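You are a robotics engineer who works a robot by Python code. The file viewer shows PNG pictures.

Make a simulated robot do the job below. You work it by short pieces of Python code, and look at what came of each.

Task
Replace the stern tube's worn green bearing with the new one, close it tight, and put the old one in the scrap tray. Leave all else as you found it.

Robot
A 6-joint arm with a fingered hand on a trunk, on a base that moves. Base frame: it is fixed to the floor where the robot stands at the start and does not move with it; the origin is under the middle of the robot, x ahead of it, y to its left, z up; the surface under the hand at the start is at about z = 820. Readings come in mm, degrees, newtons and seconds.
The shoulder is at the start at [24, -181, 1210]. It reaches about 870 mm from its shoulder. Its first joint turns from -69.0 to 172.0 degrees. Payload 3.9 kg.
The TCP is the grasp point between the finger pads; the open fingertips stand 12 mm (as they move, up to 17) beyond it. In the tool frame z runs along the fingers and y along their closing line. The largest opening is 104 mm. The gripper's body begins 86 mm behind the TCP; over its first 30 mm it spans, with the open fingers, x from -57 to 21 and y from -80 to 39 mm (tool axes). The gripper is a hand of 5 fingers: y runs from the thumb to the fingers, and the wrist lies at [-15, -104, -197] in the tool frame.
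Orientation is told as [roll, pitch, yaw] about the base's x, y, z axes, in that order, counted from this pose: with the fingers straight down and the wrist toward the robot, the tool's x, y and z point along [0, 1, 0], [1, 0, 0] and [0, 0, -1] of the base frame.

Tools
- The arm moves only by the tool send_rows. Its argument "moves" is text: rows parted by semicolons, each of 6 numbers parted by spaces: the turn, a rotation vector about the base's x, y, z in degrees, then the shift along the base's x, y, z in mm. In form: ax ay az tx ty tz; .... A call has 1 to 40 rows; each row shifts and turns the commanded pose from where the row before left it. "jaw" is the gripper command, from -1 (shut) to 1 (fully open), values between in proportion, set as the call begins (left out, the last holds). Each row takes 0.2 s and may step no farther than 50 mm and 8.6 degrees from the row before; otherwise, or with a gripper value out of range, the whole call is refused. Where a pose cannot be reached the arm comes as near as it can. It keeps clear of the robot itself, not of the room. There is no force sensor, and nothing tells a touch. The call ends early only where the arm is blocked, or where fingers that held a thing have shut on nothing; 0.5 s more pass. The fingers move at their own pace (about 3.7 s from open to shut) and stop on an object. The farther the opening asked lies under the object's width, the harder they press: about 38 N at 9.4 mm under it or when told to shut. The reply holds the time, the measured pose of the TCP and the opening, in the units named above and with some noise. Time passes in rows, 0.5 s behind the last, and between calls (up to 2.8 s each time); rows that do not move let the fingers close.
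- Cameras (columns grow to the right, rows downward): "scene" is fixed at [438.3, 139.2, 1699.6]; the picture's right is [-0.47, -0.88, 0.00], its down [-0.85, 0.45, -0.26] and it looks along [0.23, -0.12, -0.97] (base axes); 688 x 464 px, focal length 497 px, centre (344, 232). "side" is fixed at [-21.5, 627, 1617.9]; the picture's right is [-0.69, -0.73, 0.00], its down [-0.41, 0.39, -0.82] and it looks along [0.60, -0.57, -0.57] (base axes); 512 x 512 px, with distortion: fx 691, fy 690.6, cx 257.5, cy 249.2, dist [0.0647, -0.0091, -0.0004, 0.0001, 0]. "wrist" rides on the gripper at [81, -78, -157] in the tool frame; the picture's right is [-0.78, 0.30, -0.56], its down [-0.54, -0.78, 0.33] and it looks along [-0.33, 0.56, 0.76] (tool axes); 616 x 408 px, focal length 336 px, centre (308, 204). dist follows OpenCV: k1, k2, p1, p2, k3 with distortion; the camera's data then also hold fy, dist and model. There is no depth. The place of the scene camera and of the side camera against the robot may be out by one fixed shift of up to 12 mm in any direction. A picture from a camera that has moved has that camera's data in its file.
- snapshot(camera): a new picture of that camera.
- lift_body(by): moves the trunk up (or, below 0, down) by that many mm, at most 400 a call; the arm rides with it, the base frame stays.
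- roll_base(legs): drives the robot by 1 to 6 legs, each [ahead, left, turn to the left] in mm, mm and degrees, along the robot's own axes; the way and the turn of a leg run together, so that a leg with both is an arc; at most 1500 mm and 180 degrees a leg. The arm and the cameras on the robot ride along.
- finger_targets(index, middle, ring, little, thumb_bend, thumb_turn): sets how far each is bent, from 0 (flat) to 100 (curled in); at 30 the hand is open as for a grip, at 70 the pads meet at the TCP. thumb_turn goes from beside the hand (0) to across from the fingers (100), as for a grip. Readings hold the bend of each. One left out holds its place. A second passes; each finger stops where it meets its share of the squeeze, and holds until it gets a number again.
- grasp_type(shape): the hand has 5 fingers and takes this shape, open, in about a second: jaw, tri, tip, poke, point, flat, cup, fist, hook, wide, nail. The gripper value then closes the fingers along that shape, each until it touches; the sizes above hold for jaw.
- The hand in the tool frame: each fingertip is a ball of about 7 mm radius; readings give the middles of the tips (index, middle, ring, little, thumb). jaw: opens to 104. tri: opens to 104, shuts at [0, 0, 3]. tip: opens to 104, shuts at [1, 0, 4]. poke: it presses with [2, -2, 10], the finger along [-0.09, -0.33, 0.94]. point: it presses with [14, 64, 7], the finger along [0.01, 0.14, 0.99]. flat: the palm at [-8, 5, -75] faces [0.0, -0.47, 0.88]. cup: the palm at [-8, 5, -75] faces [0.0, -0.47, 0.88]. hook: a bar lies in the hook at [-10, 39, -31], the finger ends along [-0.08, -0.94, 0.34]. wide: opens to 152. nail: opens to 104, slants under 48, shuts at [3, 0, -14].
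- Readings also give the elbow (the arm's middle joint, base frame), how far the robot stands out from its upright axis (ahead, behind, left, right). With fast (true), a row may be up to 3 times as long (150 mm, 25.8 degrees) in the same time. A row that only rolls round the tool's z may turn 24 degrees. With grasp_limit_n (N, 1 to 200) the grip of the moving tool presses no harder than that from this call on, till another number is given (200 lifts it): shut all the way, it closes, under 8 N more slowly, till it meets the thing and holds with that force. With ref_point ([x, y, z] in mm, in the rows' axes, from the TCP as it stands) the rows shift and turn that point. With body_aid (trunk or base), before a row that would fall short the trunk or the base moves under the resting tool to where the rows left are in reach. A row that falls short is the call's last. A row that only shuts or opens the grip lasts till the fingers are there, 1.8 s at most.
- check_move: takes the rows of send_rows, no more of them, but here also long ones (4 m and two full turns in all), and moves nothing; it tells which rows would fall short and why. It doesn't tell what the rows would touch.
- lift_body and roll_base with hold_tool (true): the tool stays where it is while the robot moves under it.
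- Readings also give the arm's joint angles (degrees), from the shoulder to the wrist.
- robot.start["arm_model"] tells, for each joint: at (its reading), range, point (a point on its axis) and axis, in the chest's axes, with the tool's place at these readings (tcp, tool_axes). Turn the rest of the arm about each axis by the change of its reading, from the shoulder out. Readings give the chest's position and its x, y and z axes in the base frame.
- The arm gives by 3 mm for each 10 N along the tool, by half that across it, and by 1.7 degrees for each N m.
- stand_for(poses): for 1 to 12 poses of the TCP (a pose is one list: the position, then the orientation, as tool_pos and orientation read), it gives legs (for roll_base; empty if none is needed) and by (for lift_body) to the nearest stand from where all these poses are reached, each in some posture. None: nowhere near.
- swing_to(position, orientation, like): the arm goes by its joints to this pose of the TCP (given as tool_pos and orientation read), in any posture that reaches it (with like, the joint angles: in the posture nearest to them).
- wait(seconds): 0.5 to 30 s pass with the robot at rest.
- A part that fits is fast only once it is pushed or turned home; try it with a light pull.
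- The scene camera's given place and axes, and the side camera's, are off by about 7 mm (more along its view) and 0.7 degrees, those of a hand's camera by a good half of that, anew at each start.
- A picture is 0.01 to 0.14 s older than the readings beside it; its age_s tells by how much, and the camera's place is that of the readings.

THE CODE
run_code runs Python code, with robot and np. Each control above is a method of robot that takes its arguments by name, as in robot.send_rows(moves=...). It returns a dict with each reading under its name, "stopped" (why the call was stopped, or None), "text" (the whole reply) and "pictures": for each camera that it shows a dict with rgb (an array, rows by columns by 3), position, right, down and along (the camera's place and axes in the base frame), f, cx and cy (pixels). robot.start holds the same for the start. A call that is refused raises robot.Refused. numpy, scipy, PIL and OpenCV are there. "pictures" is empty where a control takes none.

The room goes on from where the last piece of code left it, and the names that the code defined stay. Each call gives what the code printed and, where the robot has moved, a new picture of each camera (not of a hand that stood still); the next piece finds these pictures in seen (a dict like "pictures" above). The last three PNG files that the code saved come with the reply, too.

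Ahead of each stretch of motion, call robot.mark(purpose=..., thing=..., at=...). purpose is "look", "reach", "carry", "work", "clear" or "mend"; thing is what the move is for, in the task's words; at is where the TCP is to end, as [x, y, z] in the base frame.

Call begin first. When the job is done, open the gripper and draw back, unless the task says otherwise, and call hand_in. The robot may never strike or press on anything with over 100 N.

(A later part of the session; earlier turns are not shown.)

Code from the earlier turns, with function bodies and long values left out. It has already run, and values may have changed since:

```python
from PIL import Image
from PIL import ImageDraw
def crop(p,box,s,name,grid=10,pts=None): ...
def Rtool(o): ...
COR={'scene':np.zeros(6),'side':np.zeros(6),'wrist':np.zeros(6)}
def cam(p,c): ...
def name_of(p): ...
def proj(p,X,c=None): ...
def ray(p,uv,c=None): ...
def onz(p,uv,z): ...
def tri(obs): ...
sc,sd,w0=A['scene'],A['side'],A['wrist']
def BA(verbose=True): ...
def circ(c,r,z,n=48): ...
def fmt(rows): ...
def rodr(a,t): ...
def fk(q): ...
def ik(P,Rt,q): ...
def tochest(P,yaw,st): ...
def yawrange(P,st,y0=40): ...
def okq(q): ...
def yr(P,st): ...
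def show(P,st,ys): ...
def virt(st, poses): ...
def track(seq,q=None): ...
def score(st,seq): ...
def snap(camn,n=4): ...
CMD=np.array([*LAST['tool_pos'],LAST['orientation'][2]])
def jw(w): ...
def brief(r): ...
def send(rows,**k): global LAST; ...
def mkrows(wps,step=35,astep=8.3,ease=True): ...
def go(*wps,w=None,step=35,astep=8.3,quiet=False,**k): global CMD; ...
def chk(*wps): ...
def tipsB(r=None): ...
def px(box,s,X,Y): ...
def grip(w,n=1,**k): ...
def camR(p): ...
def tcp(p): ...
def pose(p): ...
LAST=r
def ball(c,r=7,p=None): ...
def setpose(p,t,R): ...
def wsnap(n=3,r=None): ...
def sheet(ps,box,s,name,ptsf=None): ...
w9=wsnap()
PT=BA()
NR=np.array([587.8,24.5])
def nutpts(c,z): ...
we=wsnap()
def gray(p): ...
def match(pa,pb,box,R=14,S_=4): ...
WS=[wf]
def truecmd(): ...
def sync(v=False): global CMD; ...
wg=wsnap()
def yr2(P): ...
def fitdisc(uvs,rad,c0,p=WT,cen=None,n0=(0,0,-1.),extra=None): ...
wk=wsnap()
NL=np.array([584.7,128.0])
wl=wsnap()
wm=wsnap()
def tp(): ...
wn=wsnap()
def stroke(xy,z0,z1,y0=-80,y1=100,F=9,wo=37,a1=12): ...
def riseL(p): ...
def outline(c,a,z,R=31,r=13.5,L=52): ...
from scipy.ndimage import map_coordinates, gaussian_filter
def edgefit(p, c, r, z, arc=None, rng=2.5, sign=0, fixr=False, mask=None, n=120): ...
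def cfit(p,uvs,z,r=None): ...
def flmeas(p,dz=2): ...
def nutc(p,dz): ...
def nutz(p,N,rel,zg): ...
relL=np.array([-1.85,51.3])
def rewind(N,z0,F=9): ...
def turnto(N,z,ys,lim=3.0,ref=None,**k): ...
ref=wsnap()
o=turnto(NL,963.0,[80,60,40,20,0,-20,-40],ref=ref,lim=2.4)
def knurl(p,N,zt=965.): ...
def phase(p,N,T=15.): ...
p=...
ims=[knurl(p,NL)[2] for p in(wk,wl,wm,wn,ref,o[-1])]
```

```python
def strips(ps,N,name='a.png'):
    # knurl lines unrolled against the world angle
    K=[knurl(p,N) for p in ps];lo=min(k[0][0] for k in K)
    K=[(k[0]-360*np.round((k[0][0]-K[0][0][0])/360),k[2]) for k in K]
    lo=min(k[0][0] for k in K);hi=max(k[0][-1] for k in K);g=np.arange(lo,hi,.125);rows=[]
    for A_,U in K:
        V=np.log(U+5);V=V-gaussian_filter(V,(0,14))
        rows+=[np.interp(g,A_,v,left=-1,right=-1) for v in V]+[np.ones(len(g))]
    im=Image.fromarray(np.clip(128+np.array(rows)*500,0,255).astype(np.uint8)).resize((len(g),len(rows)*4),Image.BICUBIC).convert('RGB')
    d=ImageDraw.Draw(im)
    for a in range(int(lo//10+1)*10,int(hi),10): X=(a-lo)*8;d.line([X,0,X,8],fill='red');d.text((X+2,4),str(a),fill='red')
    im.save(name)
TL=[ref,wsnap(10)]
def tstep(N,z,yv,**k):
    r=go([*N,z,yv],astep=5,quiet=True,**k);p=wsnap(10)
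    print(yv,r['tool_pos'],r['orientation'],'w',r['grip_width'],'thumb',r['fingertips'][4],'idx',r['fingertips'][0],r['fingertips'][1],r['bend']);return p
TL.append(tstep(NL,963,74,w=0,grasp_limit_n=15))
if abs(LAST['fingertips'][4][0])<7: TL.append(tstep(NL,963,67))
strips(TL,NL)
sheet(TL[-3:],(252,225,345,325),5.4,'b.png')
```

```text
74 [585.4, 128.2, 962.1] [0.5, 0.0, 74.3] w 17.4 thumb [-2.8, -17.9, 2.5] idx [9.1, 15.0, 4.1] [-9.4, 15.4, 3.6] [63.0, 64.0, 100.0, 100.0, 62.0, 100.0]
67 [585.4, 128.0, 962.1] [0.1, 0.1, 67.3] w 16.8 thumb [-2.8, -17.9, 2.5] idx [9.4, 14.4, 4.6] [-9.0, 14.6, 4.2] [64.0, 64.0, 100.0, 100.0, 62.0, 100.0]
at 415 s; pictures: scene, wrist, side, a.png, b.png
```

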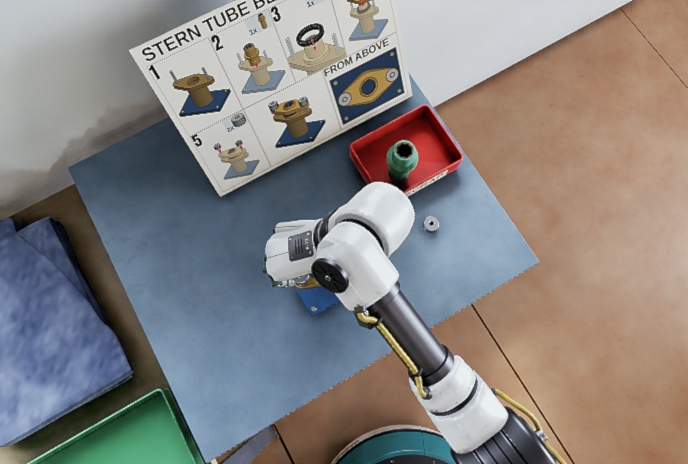

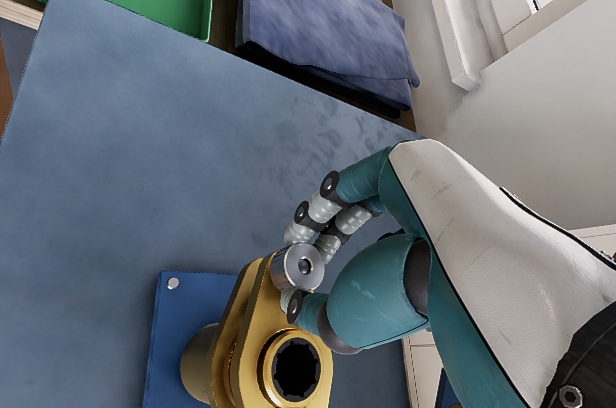

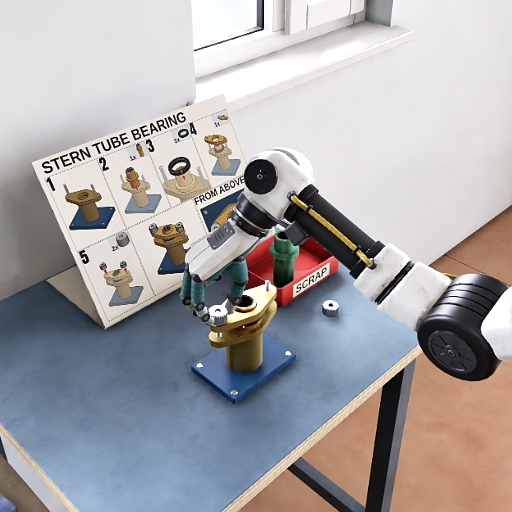

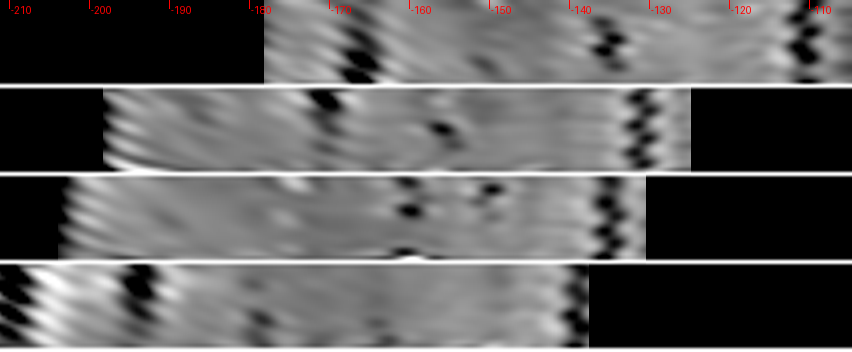

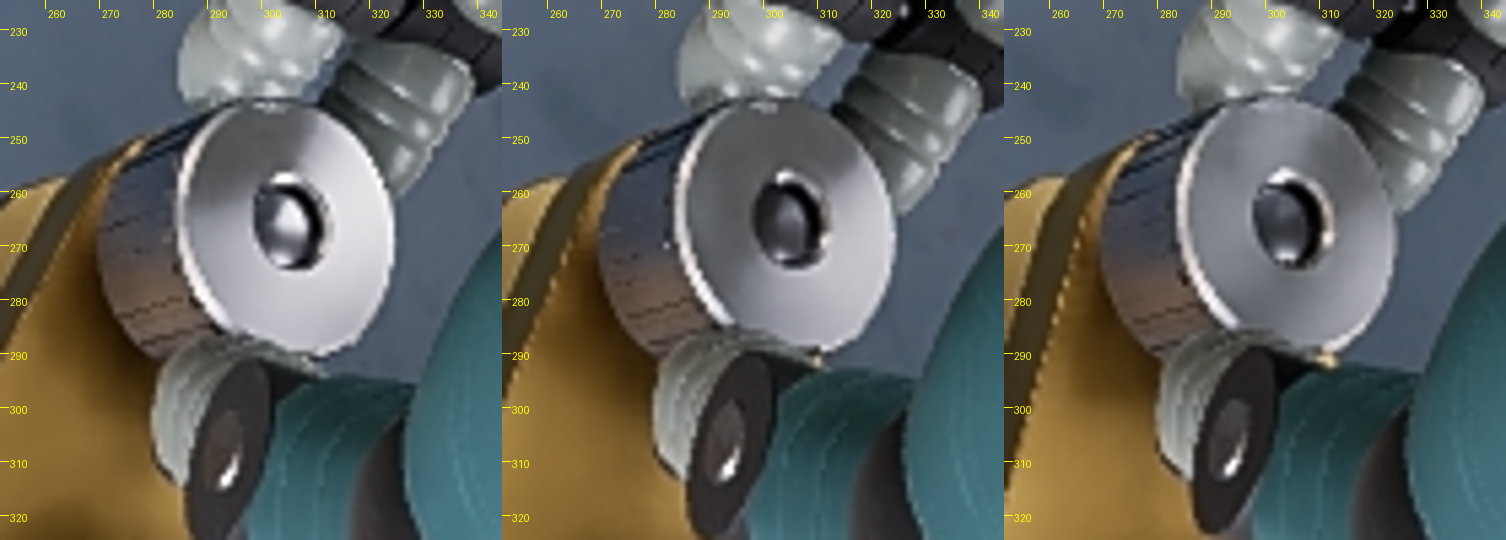

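```python
for yv in(60,53,46,39):
    TL.append(tstep(NL,963,yv))
    if abs(LAST['fingertips'][4][0])>6.5:break
strips(TL[-6:],NL)
sheet(TL[-3:],(252,225,345,325),5.4,'b.png')
```

```text
60 [585.1, 127.9, 962.2] [0.4, 0.1, 60.2] w 17.3 thumb [-2.8, -17.9, 2.5] idx [9.8, 15.1, 3.3] [-9.0, 14.6, 4.2] [64.0, 64.0, 100.0, 100.0, 62.0, 100.0]
53 [582.5, 130.9, 963.0] [0.3, -0.1, 53.2] w 17.4 thumb [8.8, -14.7, 2.5] idx [7.9, 12.5, 2.5] [-8.9, 15.8, 4.0] [66.0, 64.0, 100.0, 100.0, 63.0, 97.0]
at 417 s; pictures: scene, wrist, side, a.png, b.png
```

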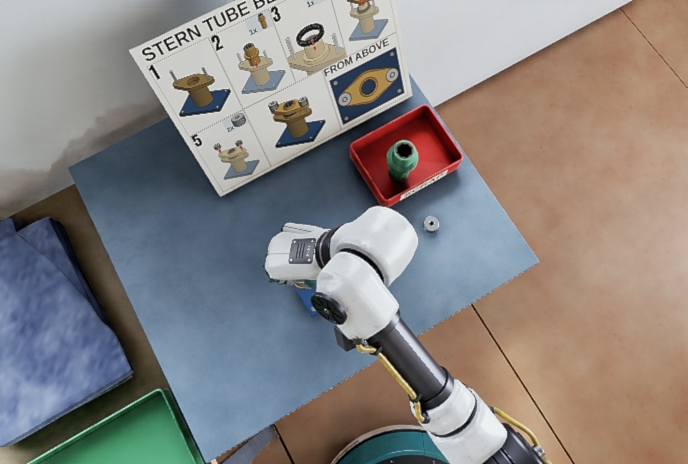

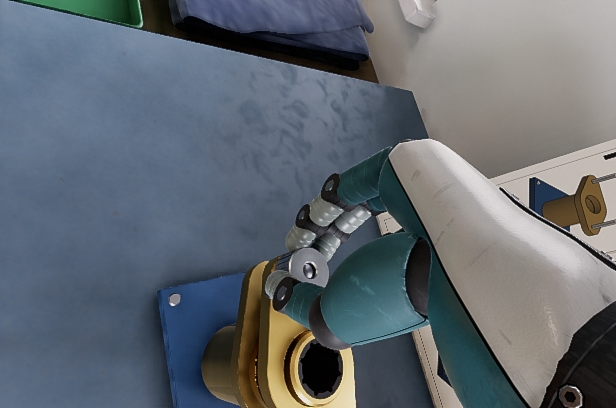

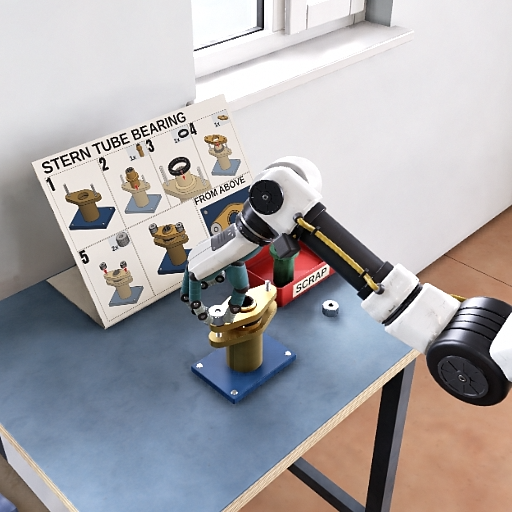

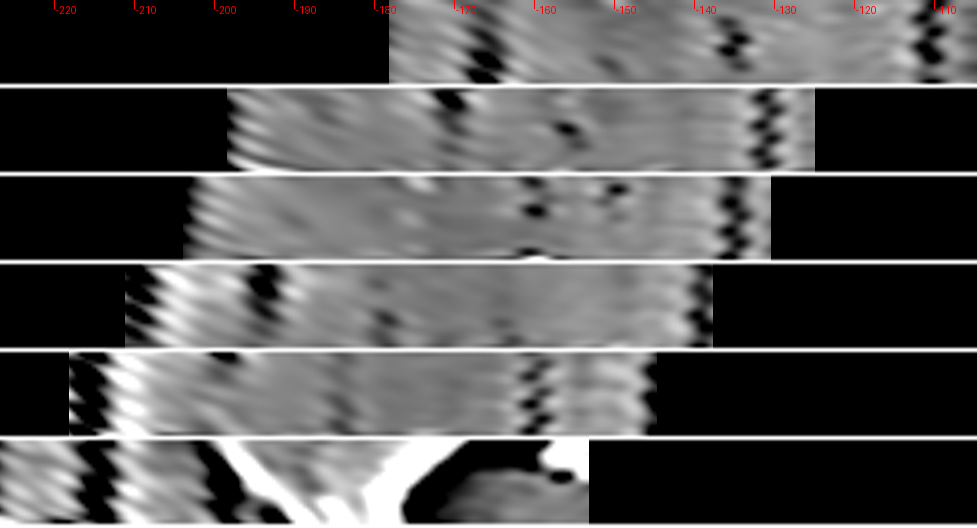

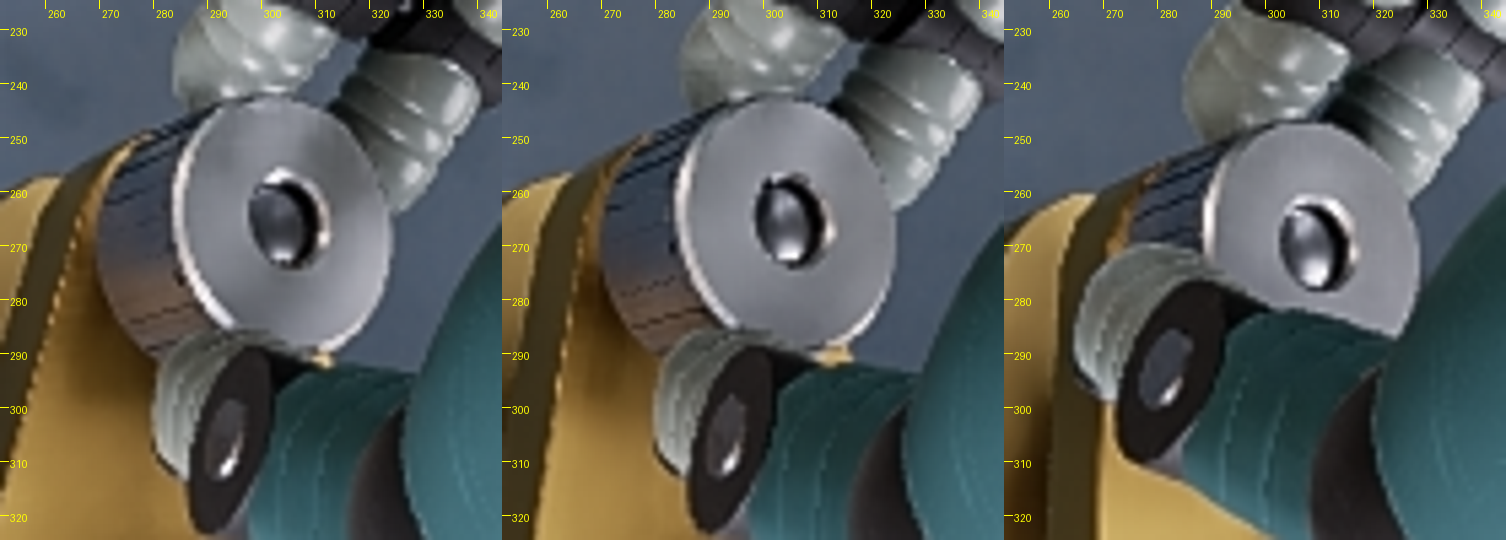

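```python
for yv in(45,37,29):
    TL.append(tstep(NL,963.3,yv))
    if LAST['fingertips'][4][0]>11 or LAST['fingertips'][4][0]<-5:break
strips(TL[-4:],NL)
sheet(TL[-3:],(252,225,345,325),5.4,'b.png')
print([nutz(p,NL,relL,965) for p in TL])
```

```text
45 [580.5, 131.3, 963.6] [0.8, -0.2, 45.1] w 17.6 thumb [4.1, -17.1, 2.8] idx [9.1, 12.2, 2.9] [-8.9, 15.8, 4.0] [67.0, 63.0, 100.0, 100.0, 63.0, 99.0]
37 [581.8, 132.9, 964.4] [0.8, -0.1, 37.2] w 18.2 thumb [2.2, -17.0, 2.8] idx [8.8, 11.4, 3.4] [-9.5, 17.5, 3.6] [68.0, 62.0, 100.0, 100.0, 62.0, 100.0]
29 [583.1, 132.7, 963.5] [0.8, -0.2, 29.2] w 18.1 thumb [-0.6, -18.5, 3.1] idx [8.8, 11.4, 3.4] [-9.2, 17.8, 4.7] [68.0, 62.0, 100.0, 100.0, 62.0, 100.0]
[(np.float64(964.72), 0.0), (np.float64(964.65), 0.38), (np.float64(964.55), 0.32), (np.float64(964.19), 0.56), (np.float64(964.36), 0.61), (np.float64(964.14), 0.48), (np.float64(963.93), 0.7), (np.float64(964.06), 1.33), (np.float64(963.91), 1.66)]
at 420 s; pictures: scene, wrist, side, a.png, b.png
```

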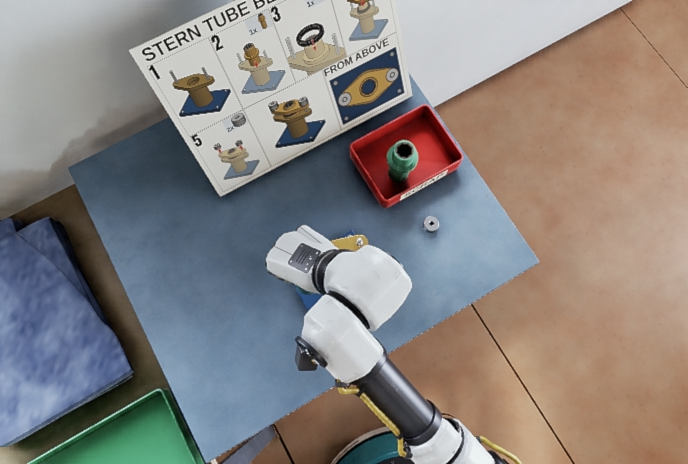

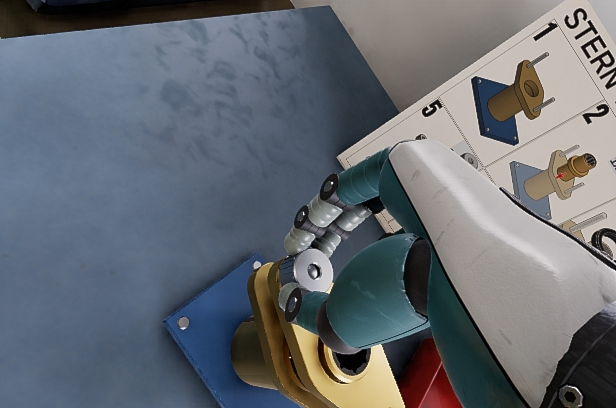

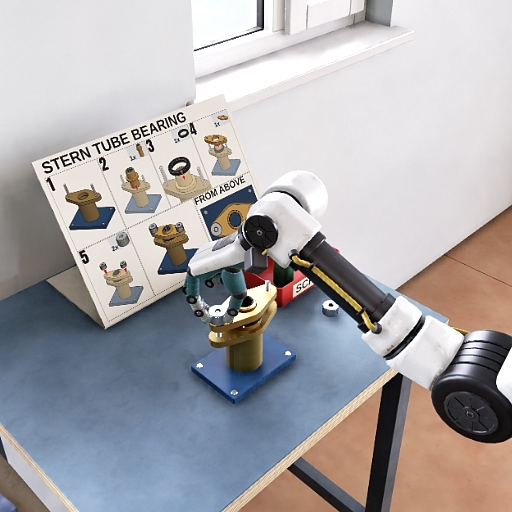

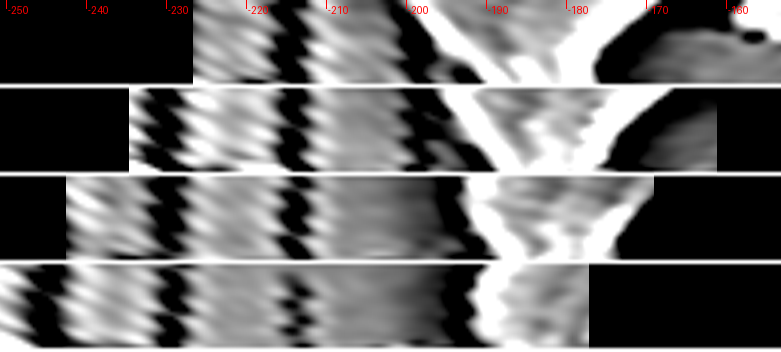

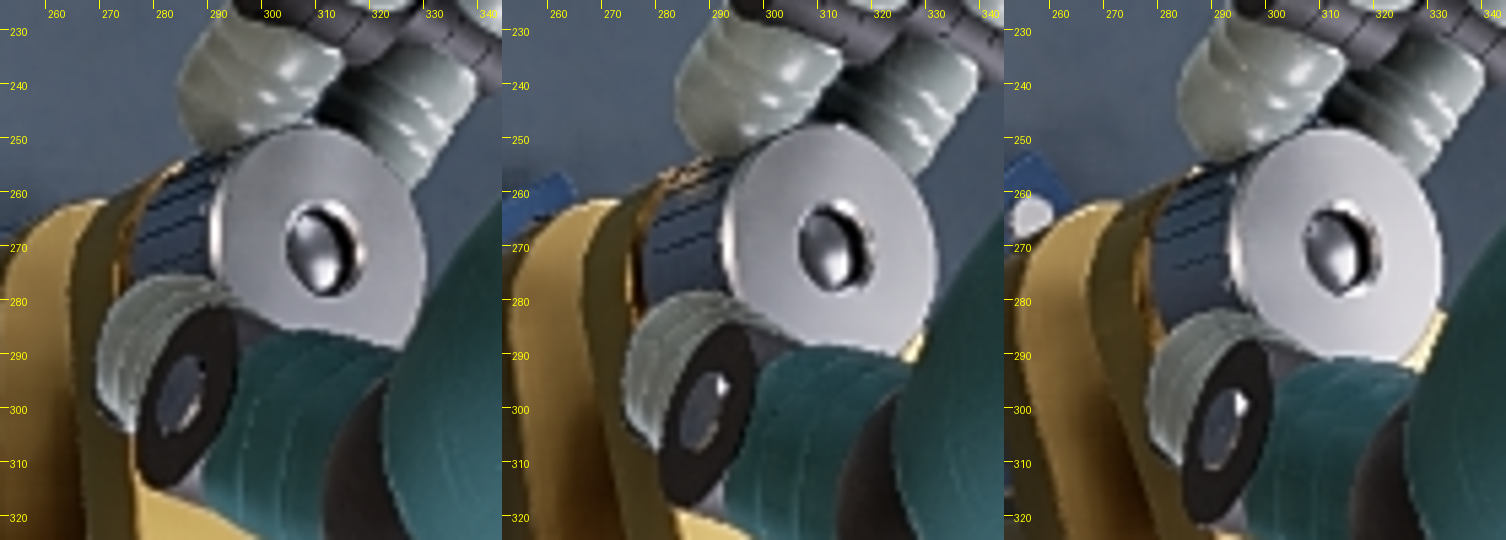

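```python
TL.append(tstep(NL,963.3,21,w=0,grasp_limit_n=20))
if LAST['fingertips'][4][0]>-4.5: TL.append(tstep(NL,963.3,14))
strips(TL[-5:],NL)
sheet(TL[-3:],(252,225,345,325),5.4,'b.png')
sy=snap('side',8);sheet([sd,sy],(200,295,240,345),16,'c.png')
```

```text
21 [583.6, 133.2, 963.5] [0.8, -0.4, 21.0] w 16.2 thumb [-1.4, -17.8, 2.7] idx [9.0, 9.8, 3.9] [-6.6, 17.6, 4.5] [70.0, 61.0, 100.0, 100.0, 62.0, 100.0]
14 [582.9, 135.6, 964.0] [1.0, -0.1, 14.2] w 15.8 thumb [-4.1, -17.5, 2.6] idx [8.0, 9.5, 3.0] [-8.8, 17.8, 4.2] [70.0, 61.0, 100.0, 100.0, 62.0, 100.0]
at 421 s; pictures: scene, wrist, side, a.png, b.png, c.png
```

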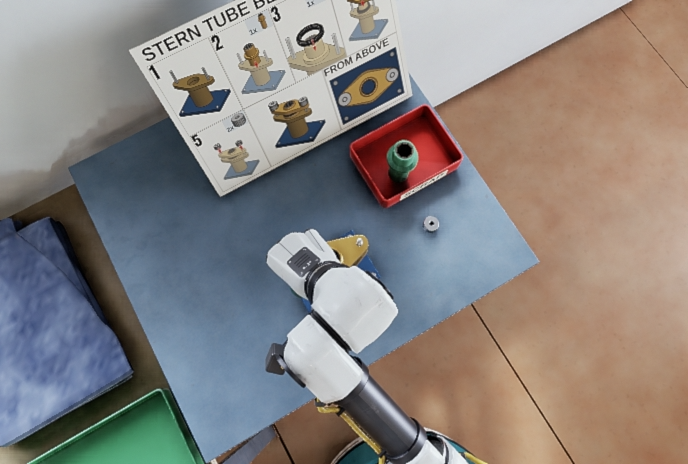

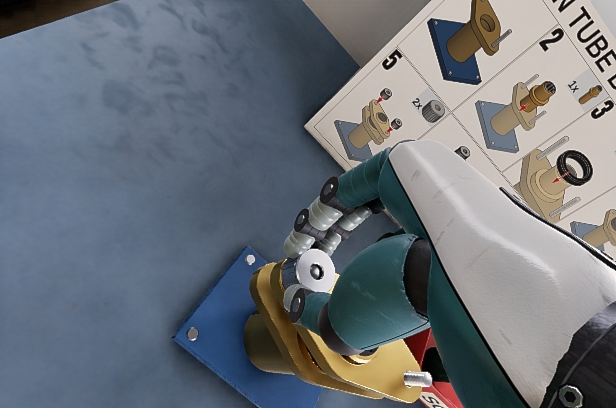

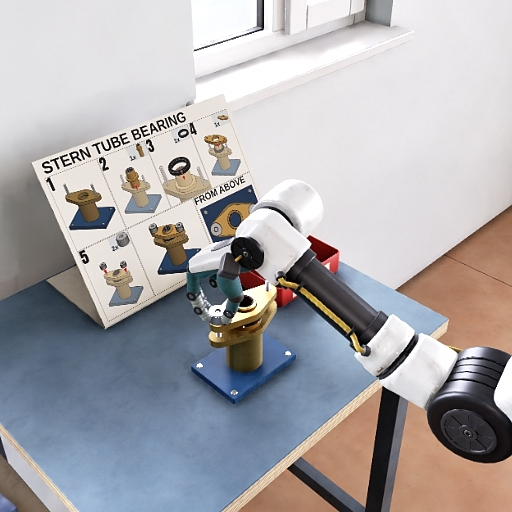

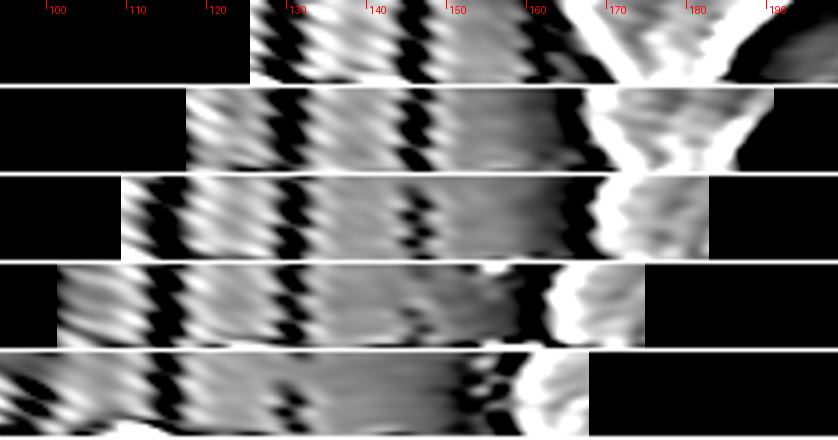

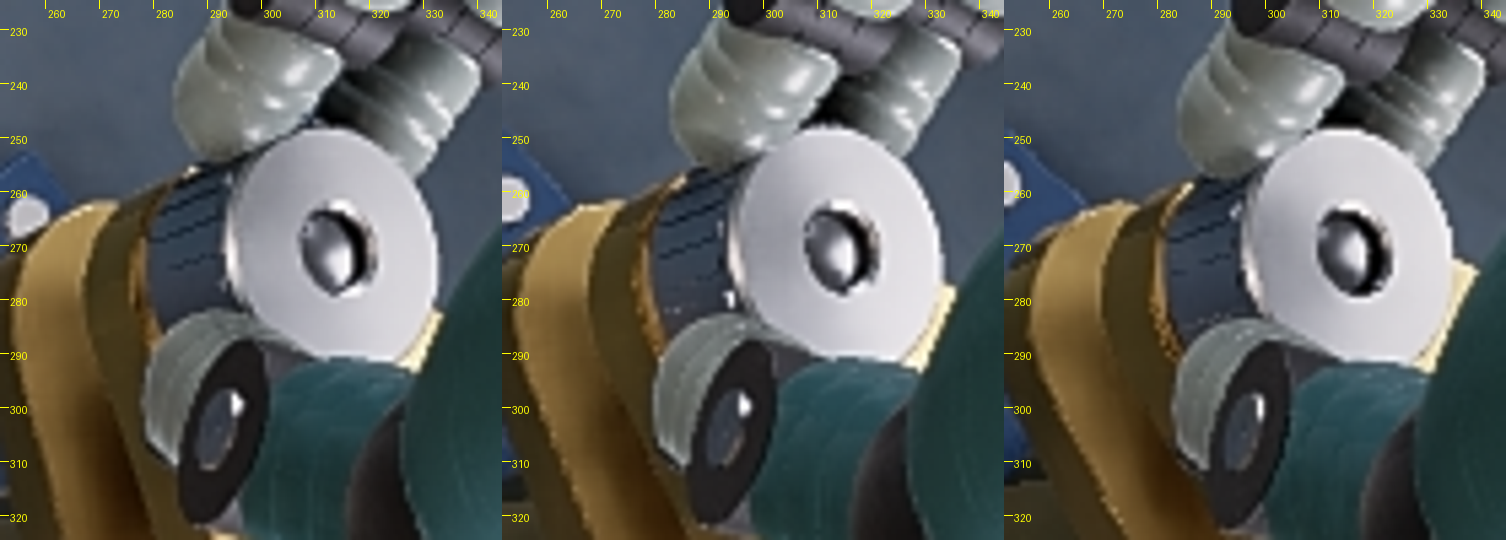

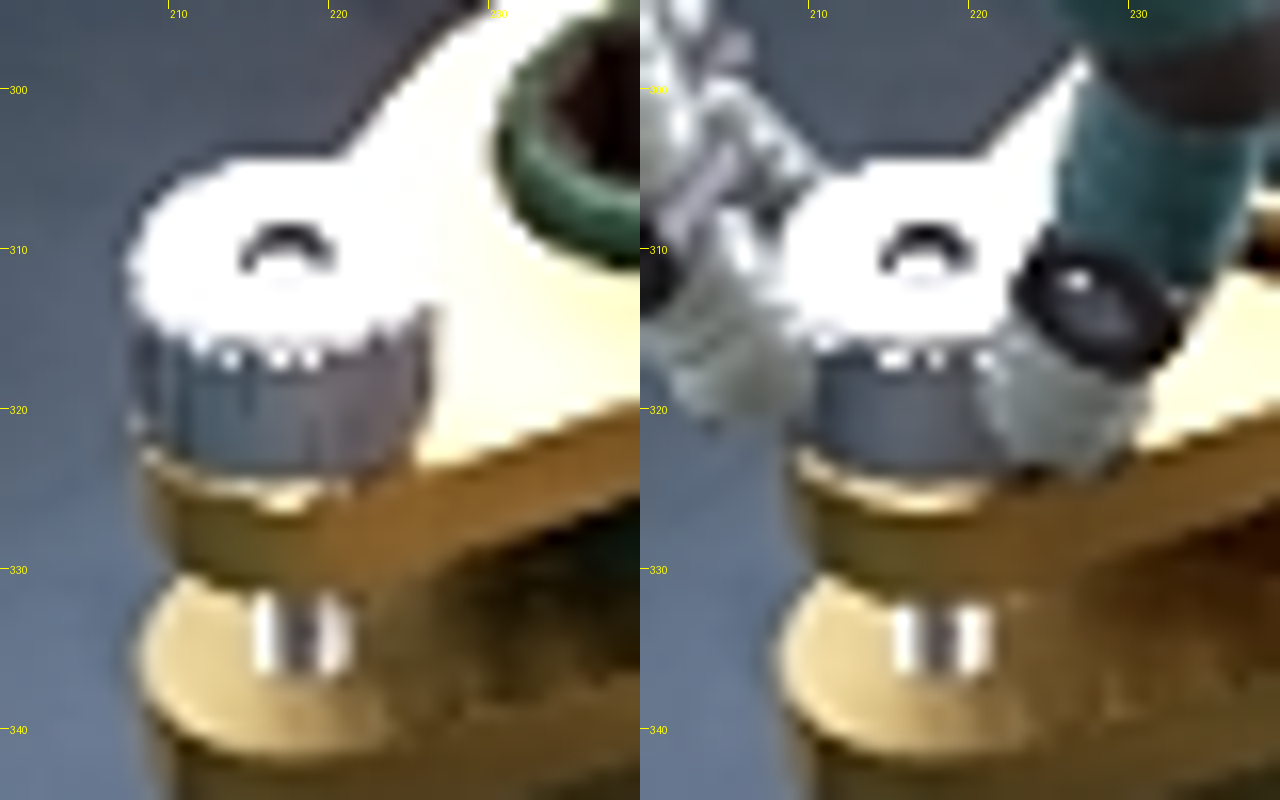

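```python
robot.mark(purpose='clear',thing='left knurled nut',at=[*NL,995])
r=grip(39);pL=wsnap(8);sync(True)
r=go([*NL,997,14,12])
robot.mark(purpose='reach',thing='right knurled nut',at=[580.4,-123.2,834])
N1=np.array([580.4,-123.3])
path=[[584,60,1003,17],[582,-70,985,22],[*N1,930,25],[*N1,862,25,28],[*N1,852,25,6]]
r=go(*path);tp()
p1=wsnap(6)
print(edgefit(p1,N1,4.2,836.5,sign=1,rng=2.5))
crop(p1,(242,215,345,325),7,'a.png',pts=nutpts(N1,837)(p1))
strips([TL[-2],TL[-1],pL],NL,'b.png')
sy=snap('side',8);sheet([sd,sy],(200,270,285,350),9,'c.png')
```

```text
t 422.8 pos [584.8, 128.2, 963.6] ori [0.2, -0.1, 14.0] w 39.4 cmd [584.7 128.  963.3  14. ] stopped None
  tips [9.4, 25.4, 4.0] [-9.1, 26.6, 4.4] [0.1, -28.4, 3.7]
   sync [585.12 128.   963.33] d [ 0.42 -0.    0.03]
t 424.1 pos [583.2, 128.3, 998.8] ori [0.1, -0.1, 14.0] w 39.6 cmd [584.7 128.  997.   14. ] stopped None
t 427.3 pos [581.1, -123.6, 851.0] ori [0.1, 0.1, 25.1] w 39.6 cmd [ 580.4 -123.3  852.    25. ] stopped None
  tips [9.4, 25.4, 4.0] [-9.1, 26.6, 4.4] [0.1, -28.4, 3.7]
(array([ 580.42, -123.73,    4.14]), 0.15, 120)
at 427 s; pictures: scene, wrist, side, a.png, b.png, c.png
```

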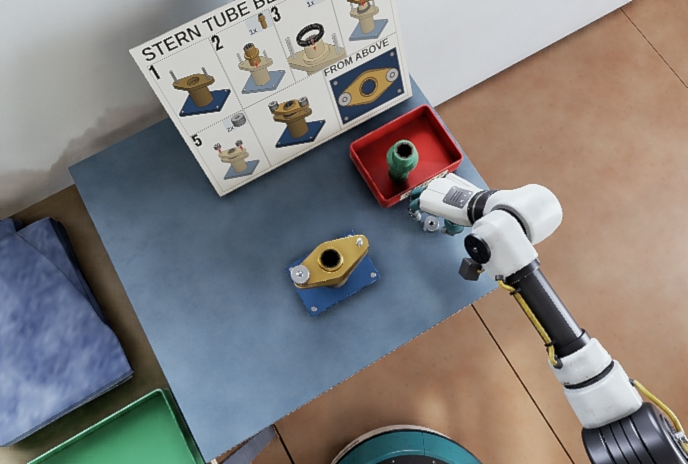

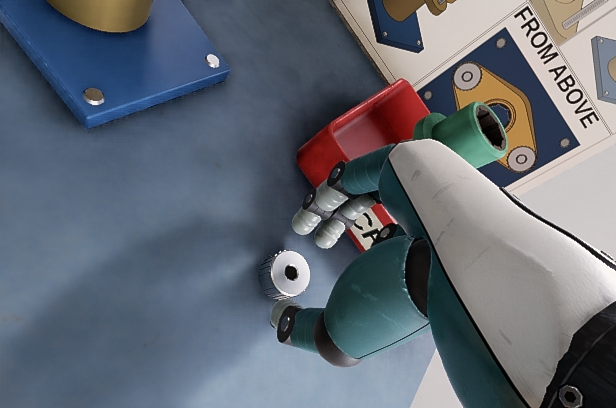

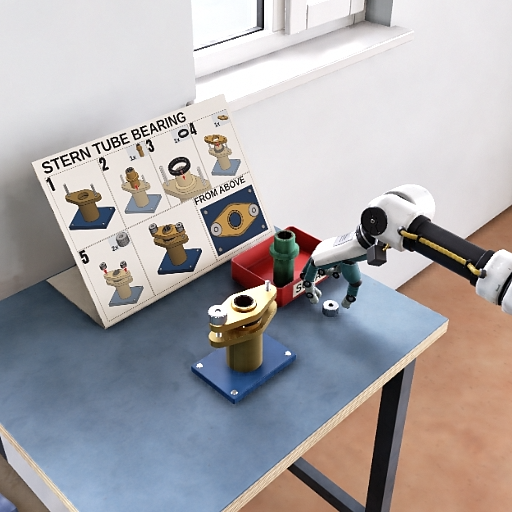

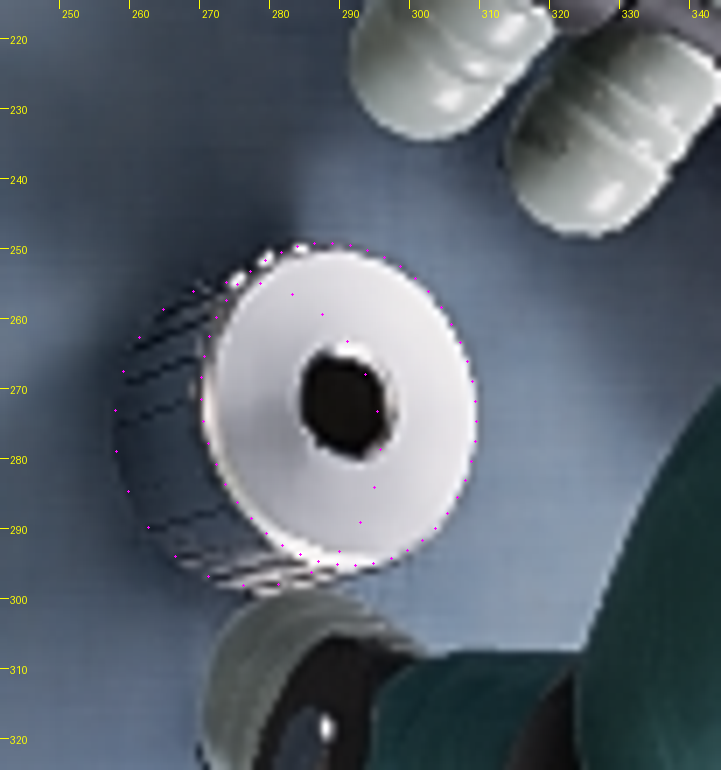

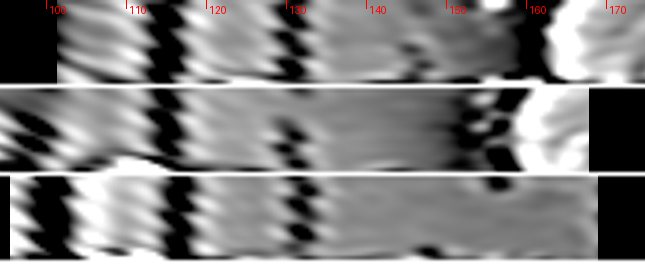

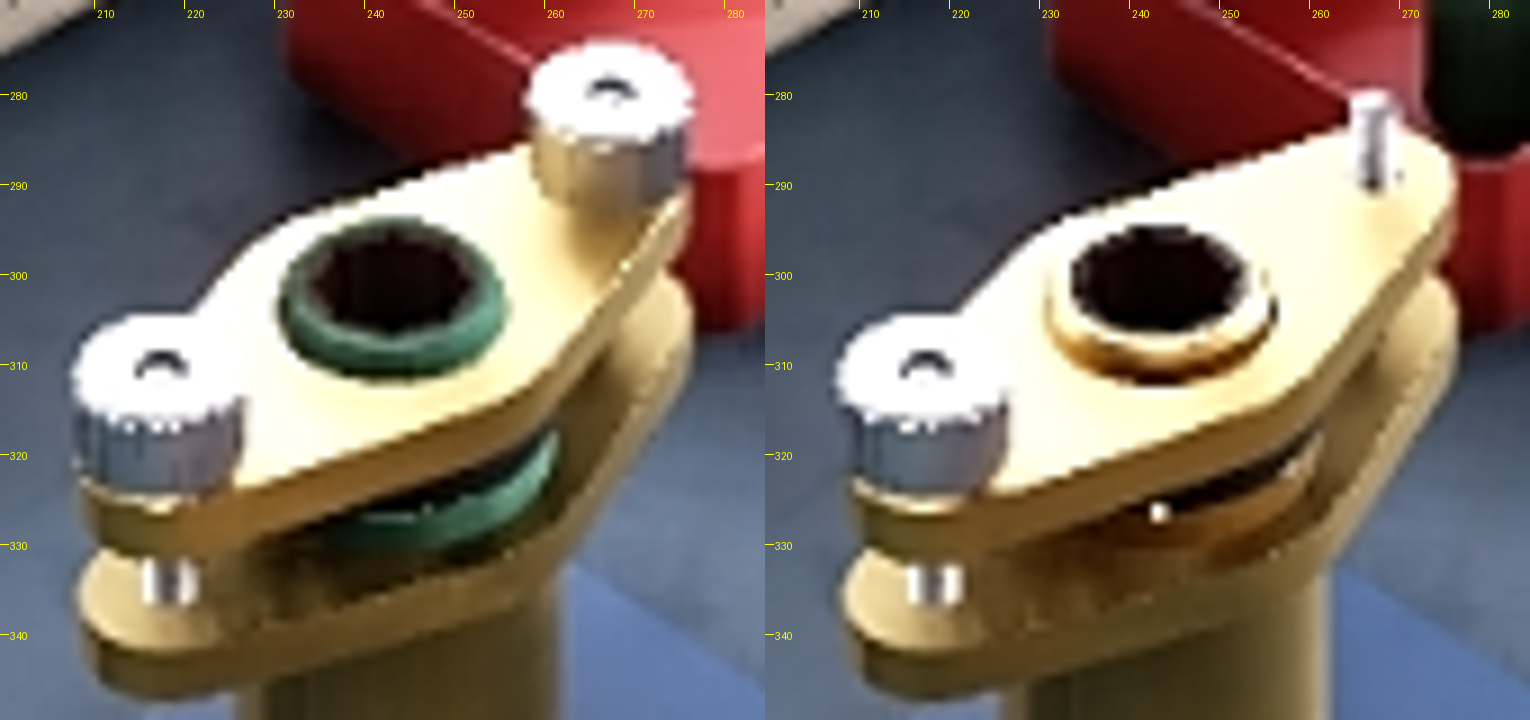

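```python
sync(True)
x,y=CMD[0]-.4,CMD[1]-.1
r=go([x,y,840,25,6],[x,y,834,25,3.3])
r=grip(0,grasp_limit_n=9)
pg=wsnap(6);zg=r['tool_pos'][2];sync(True)
robot.mark(purpose='carry',thing='right knurled nut',at=[*NR,966])
x,y=CMD[:2]
path=[[x,y,840,25,3.5],[x,y,865,25,13],[581,-115,945,35,28],[585,-60,992,62,25],[*NR,997,100,20],[*NR,988,100,5],[*NR,982,100,3]]
chk(*path,[*NR,963,100])
r=go(*path);tp()
pB=wsnap(6);sy=snap('side',8)
dz=837.2-zg;print(dz)
print('on table',nutc(pg,dz),tcp(pg)[0]);print('hover',nutc(pB,dz-.3),tcp(pB)[0])
def refR(p):
    # base plate screws and the lower flange's end, as this picture sees them
    o=[]
    for k in('sNR','sFR','sNL'):
        o.append(edgefit(p,PT[k],4.3,PT[k][2],sign=-1,rng=2.8)[0][:2]-PT[k][:2])
    return np.array(o),edgefit(p,NR,15,917.5,arc=(190,270),rng=2.5,fixr=True)[0][:2]
for p in (pB,we,w9,wg): print(refR(p))
sheet([pg,pB],(222,215,345,325),6,'a.png',lambda p:proj(p,np.vstack([circ(NR,4,947.3,16),circ(NR,13.5,947.3),circ(NR,15,917.5),circ(tcp(p)[0],13.5,tcp(p)[0][2]+dz)])))
crop(sy,(245,250,290,310),16,'b.png',pts=proj(sy,np.vstack([circ(NR,4,947.3,16),circ(NR,13.5,r['tool_pos'][2]+dz),circ(NR,13.5,r['tool_pos'][2]+dz-16.5)])))
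```

```text
sync [ 580.66 -123.02  852.  ] d [ 0.26  0.28 -0.  ]
t 428.8 pos [579.9, -123.4, 833.8] ori [0.1, 0.1, 25.1] w 39.6 cmd [ 580.26 -123.12  834.     25.  ] stopped None
t 430.6 pos [580.1, -123.9, 833.8] ori [0.1, 0.1, 25.1] w 20.9 cmd [ 580.26 -123.12  834.     25.  ] stopped None
  tips [9.2, 16.3, 4.0] [-8.4, 15.3, 3.3] [0.0, -20.1, 2.9]
   sync [ 580.46 -123.52  833.85] d [ 0.2  -0.41 -0.15]
every row is in reach
t 435.9 pos [588.6, 24.9, 983.0] ori [0.1, -0.2, 99.8] w 19.3 cmd [587.8  24.5 982.  100. ] stopped None
  tips [8.8, 15.5, 4.4] [-8.6, 14.6, 3.2] [0.0, -20.1, 2.9]
3.400000000000091
on table (array([ 579.51, -123.33,    4.16]), array([ 578.15, -123.51,   13.4 ])) [ 580.21 -123.83  833.78]
hover (array([588.32,  24.31,   4.22]), array([587.93,  23.84,  13.4 ])) [588.79  24.98 982.88]
(array([[-0.43, -0.07],
       [ 0.13, -0.18],
       [ 0.23, -0.2 ]]), array([586.94,  25.66]))
(array([[-1.5 ,  0.39],
       [-1.7 , -0.71],
       [-1.05, -0.73]]), array([586.43,  25.05]))
(array([[-0.19, -0.56],
       [ 0.08, -0.54],
       [ 0.31,  0.39]]), array([587.46,  24.89]))
(array([[-0.64, -0.95],
       [-0.77, -1.19],
       [-0.48, -1.11]]), array([586.86,  24.43]))
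at 436 s; pictures: scene, wrist, side, a.png, b.png
```

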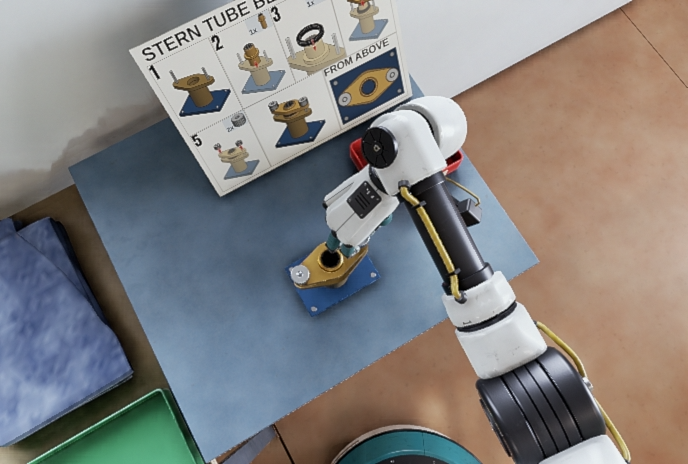

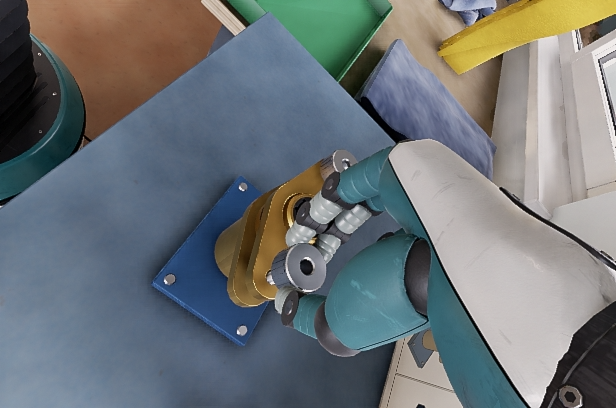

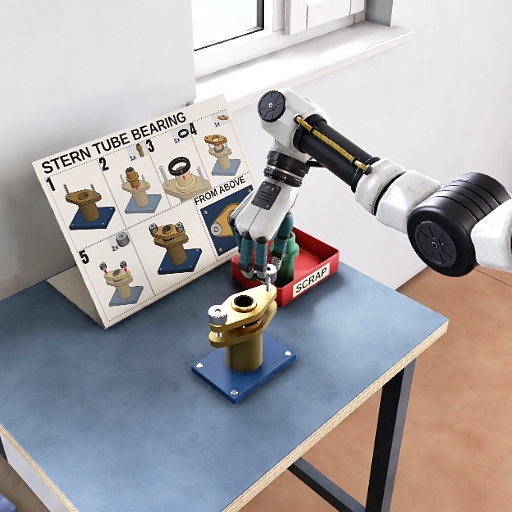

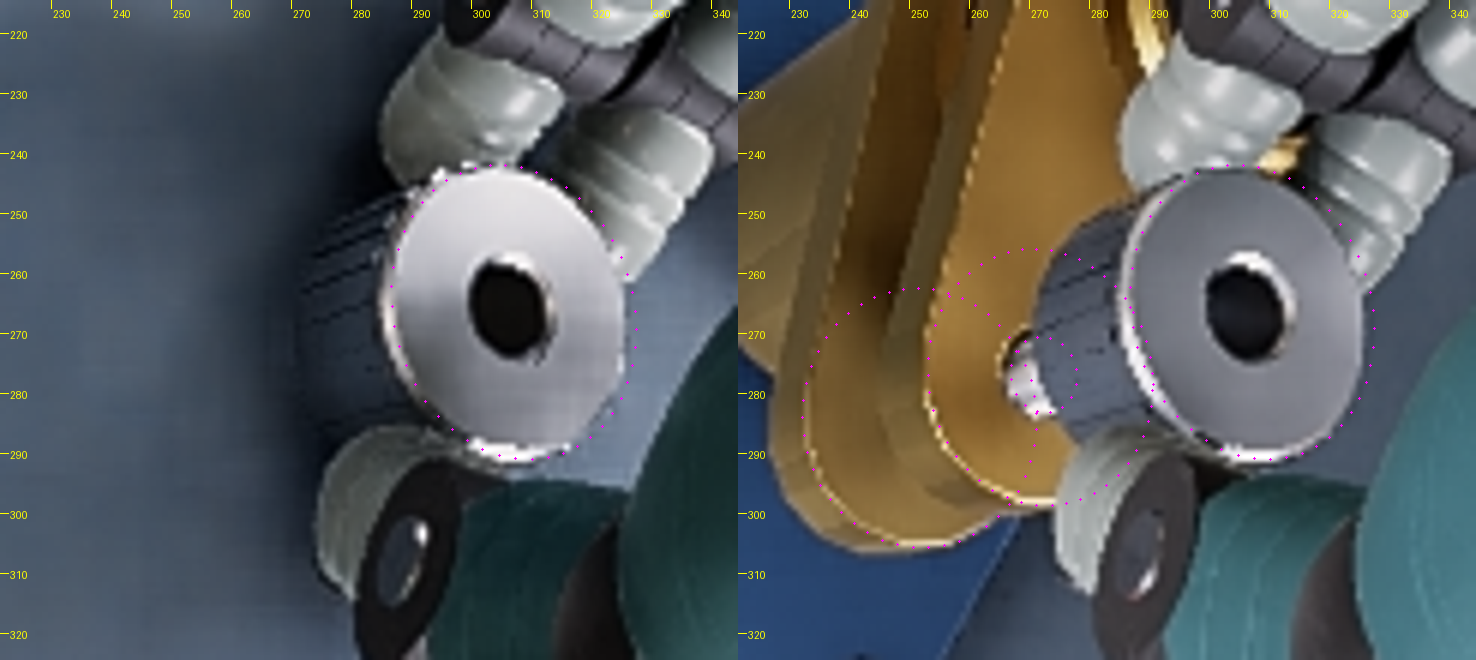

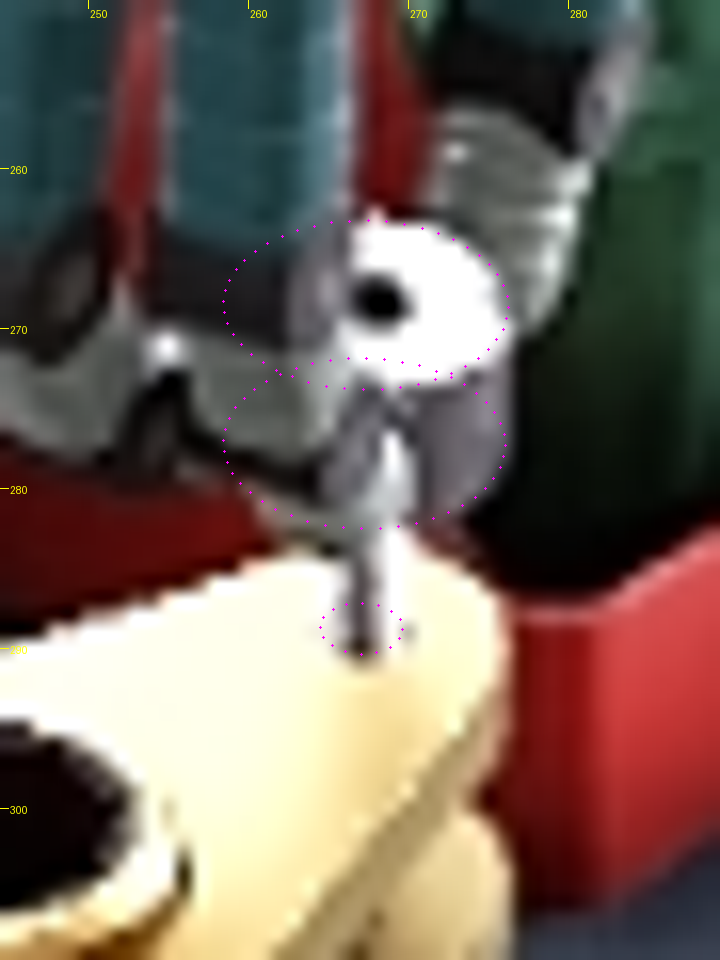

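```python
sync(True)
x,y=CMD[0]-.3,CMD[1]+.2
r=go([x,y,979.5,100,2.5],[x,y,970.5,100,1.5]);tp();p1=wsnap()
m=match(pB,p1,(288,245,324,280));print(m)
if r['tool_pos'][2]<972.7 and np.linalg.norm(m[0])<2:
    r=go([x,y,965.3,100],step=1.5);tp()
p2=wsnap();print(match(pB,p2,(288,245,324,280)))
def nutzR(p,zg):
    # height of the right nut, with the picture tied to an earlier one by the fixed lower flange
    h=edgefit(p,NR,4.25,zg-.5,sign=1,rng=2.4)[0][:2];h=edgefit(p,h,4.25,zg-.5,sign=1,rng=1.)[0][:2]
    h=h-refR(p)[0].mean(0)
    t,_=cam(p,COR['wrist']);g=(t[:2]-h)/(t[2]-zg);e=NR-h;d=e@g/(g@g);return round(zg+d,2),round(float(np.linalg.norm(e-d*g)),2)
def riseR(p):
    a,b_=match(we,p,(280,245,320,282)),match(we,p,(232,270,256,306));return round((a[0]-b_[0])@[.93,-.37]/1.08,2)
print([(nutzR(p,z),riseR(p)) for p,z in zip([w9,we]+WS[:5],965.4+.63*np.arange(7))])
print('now',nutzR(p2,970),riseR(p2))
sheet([pB,p1,p2],(252,225,345,315),5.4,'a.png',nutpts(NR,970))
```

```text
sync [587.7   24.68 982.07] d [-0.1   0.18  0.07]
t 437.9 pos [586.4, 25.1, 970.9] ori [0.1, -0.2, 99.8] w 18.8 cmd [587.4   24.88 970.5  100.  ] stopped None
  tips [8.8, 15.5, 4.4] [-8.6, 14.6, 3.2] [0.0, -20.1, 2.9]
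(array([0.25, 0.25]), 0.94)
t 439.3 pos [587.2, 25.9, 966.0] ori [0.0, -0.2, 99.8] w 18.7 cmd [587.4   24.88 965.3  100.  ] stopped None
  tips [8.8, 15.5, 4.4] [-8.6, 14.6, 3.2] [0.0, -20.1, 2.9]
(array([0.25, 0.5 ]), 0.95)
[((np.float64(965.52), 0.06), np.float64(-4.3)), ((np.float64(966.21), 0.22), np.float64(0.0)), ((np.float64(967.17), 0.34), np.float64(0.6)), ((np.float64(966.98), 0.18), np.float64(1.85)), ((np.float64(968.13), 0.21), np.float64(2.67)), ((np.float64(968.65), 0.07), np.float64(3.05)), ((np.float64(968.71), 0.26), np.float64(3.4))]
now (np.float64(969.96), 0.1) 3.7
at 439 s; pictures: scene, wrist, side, a.png
```

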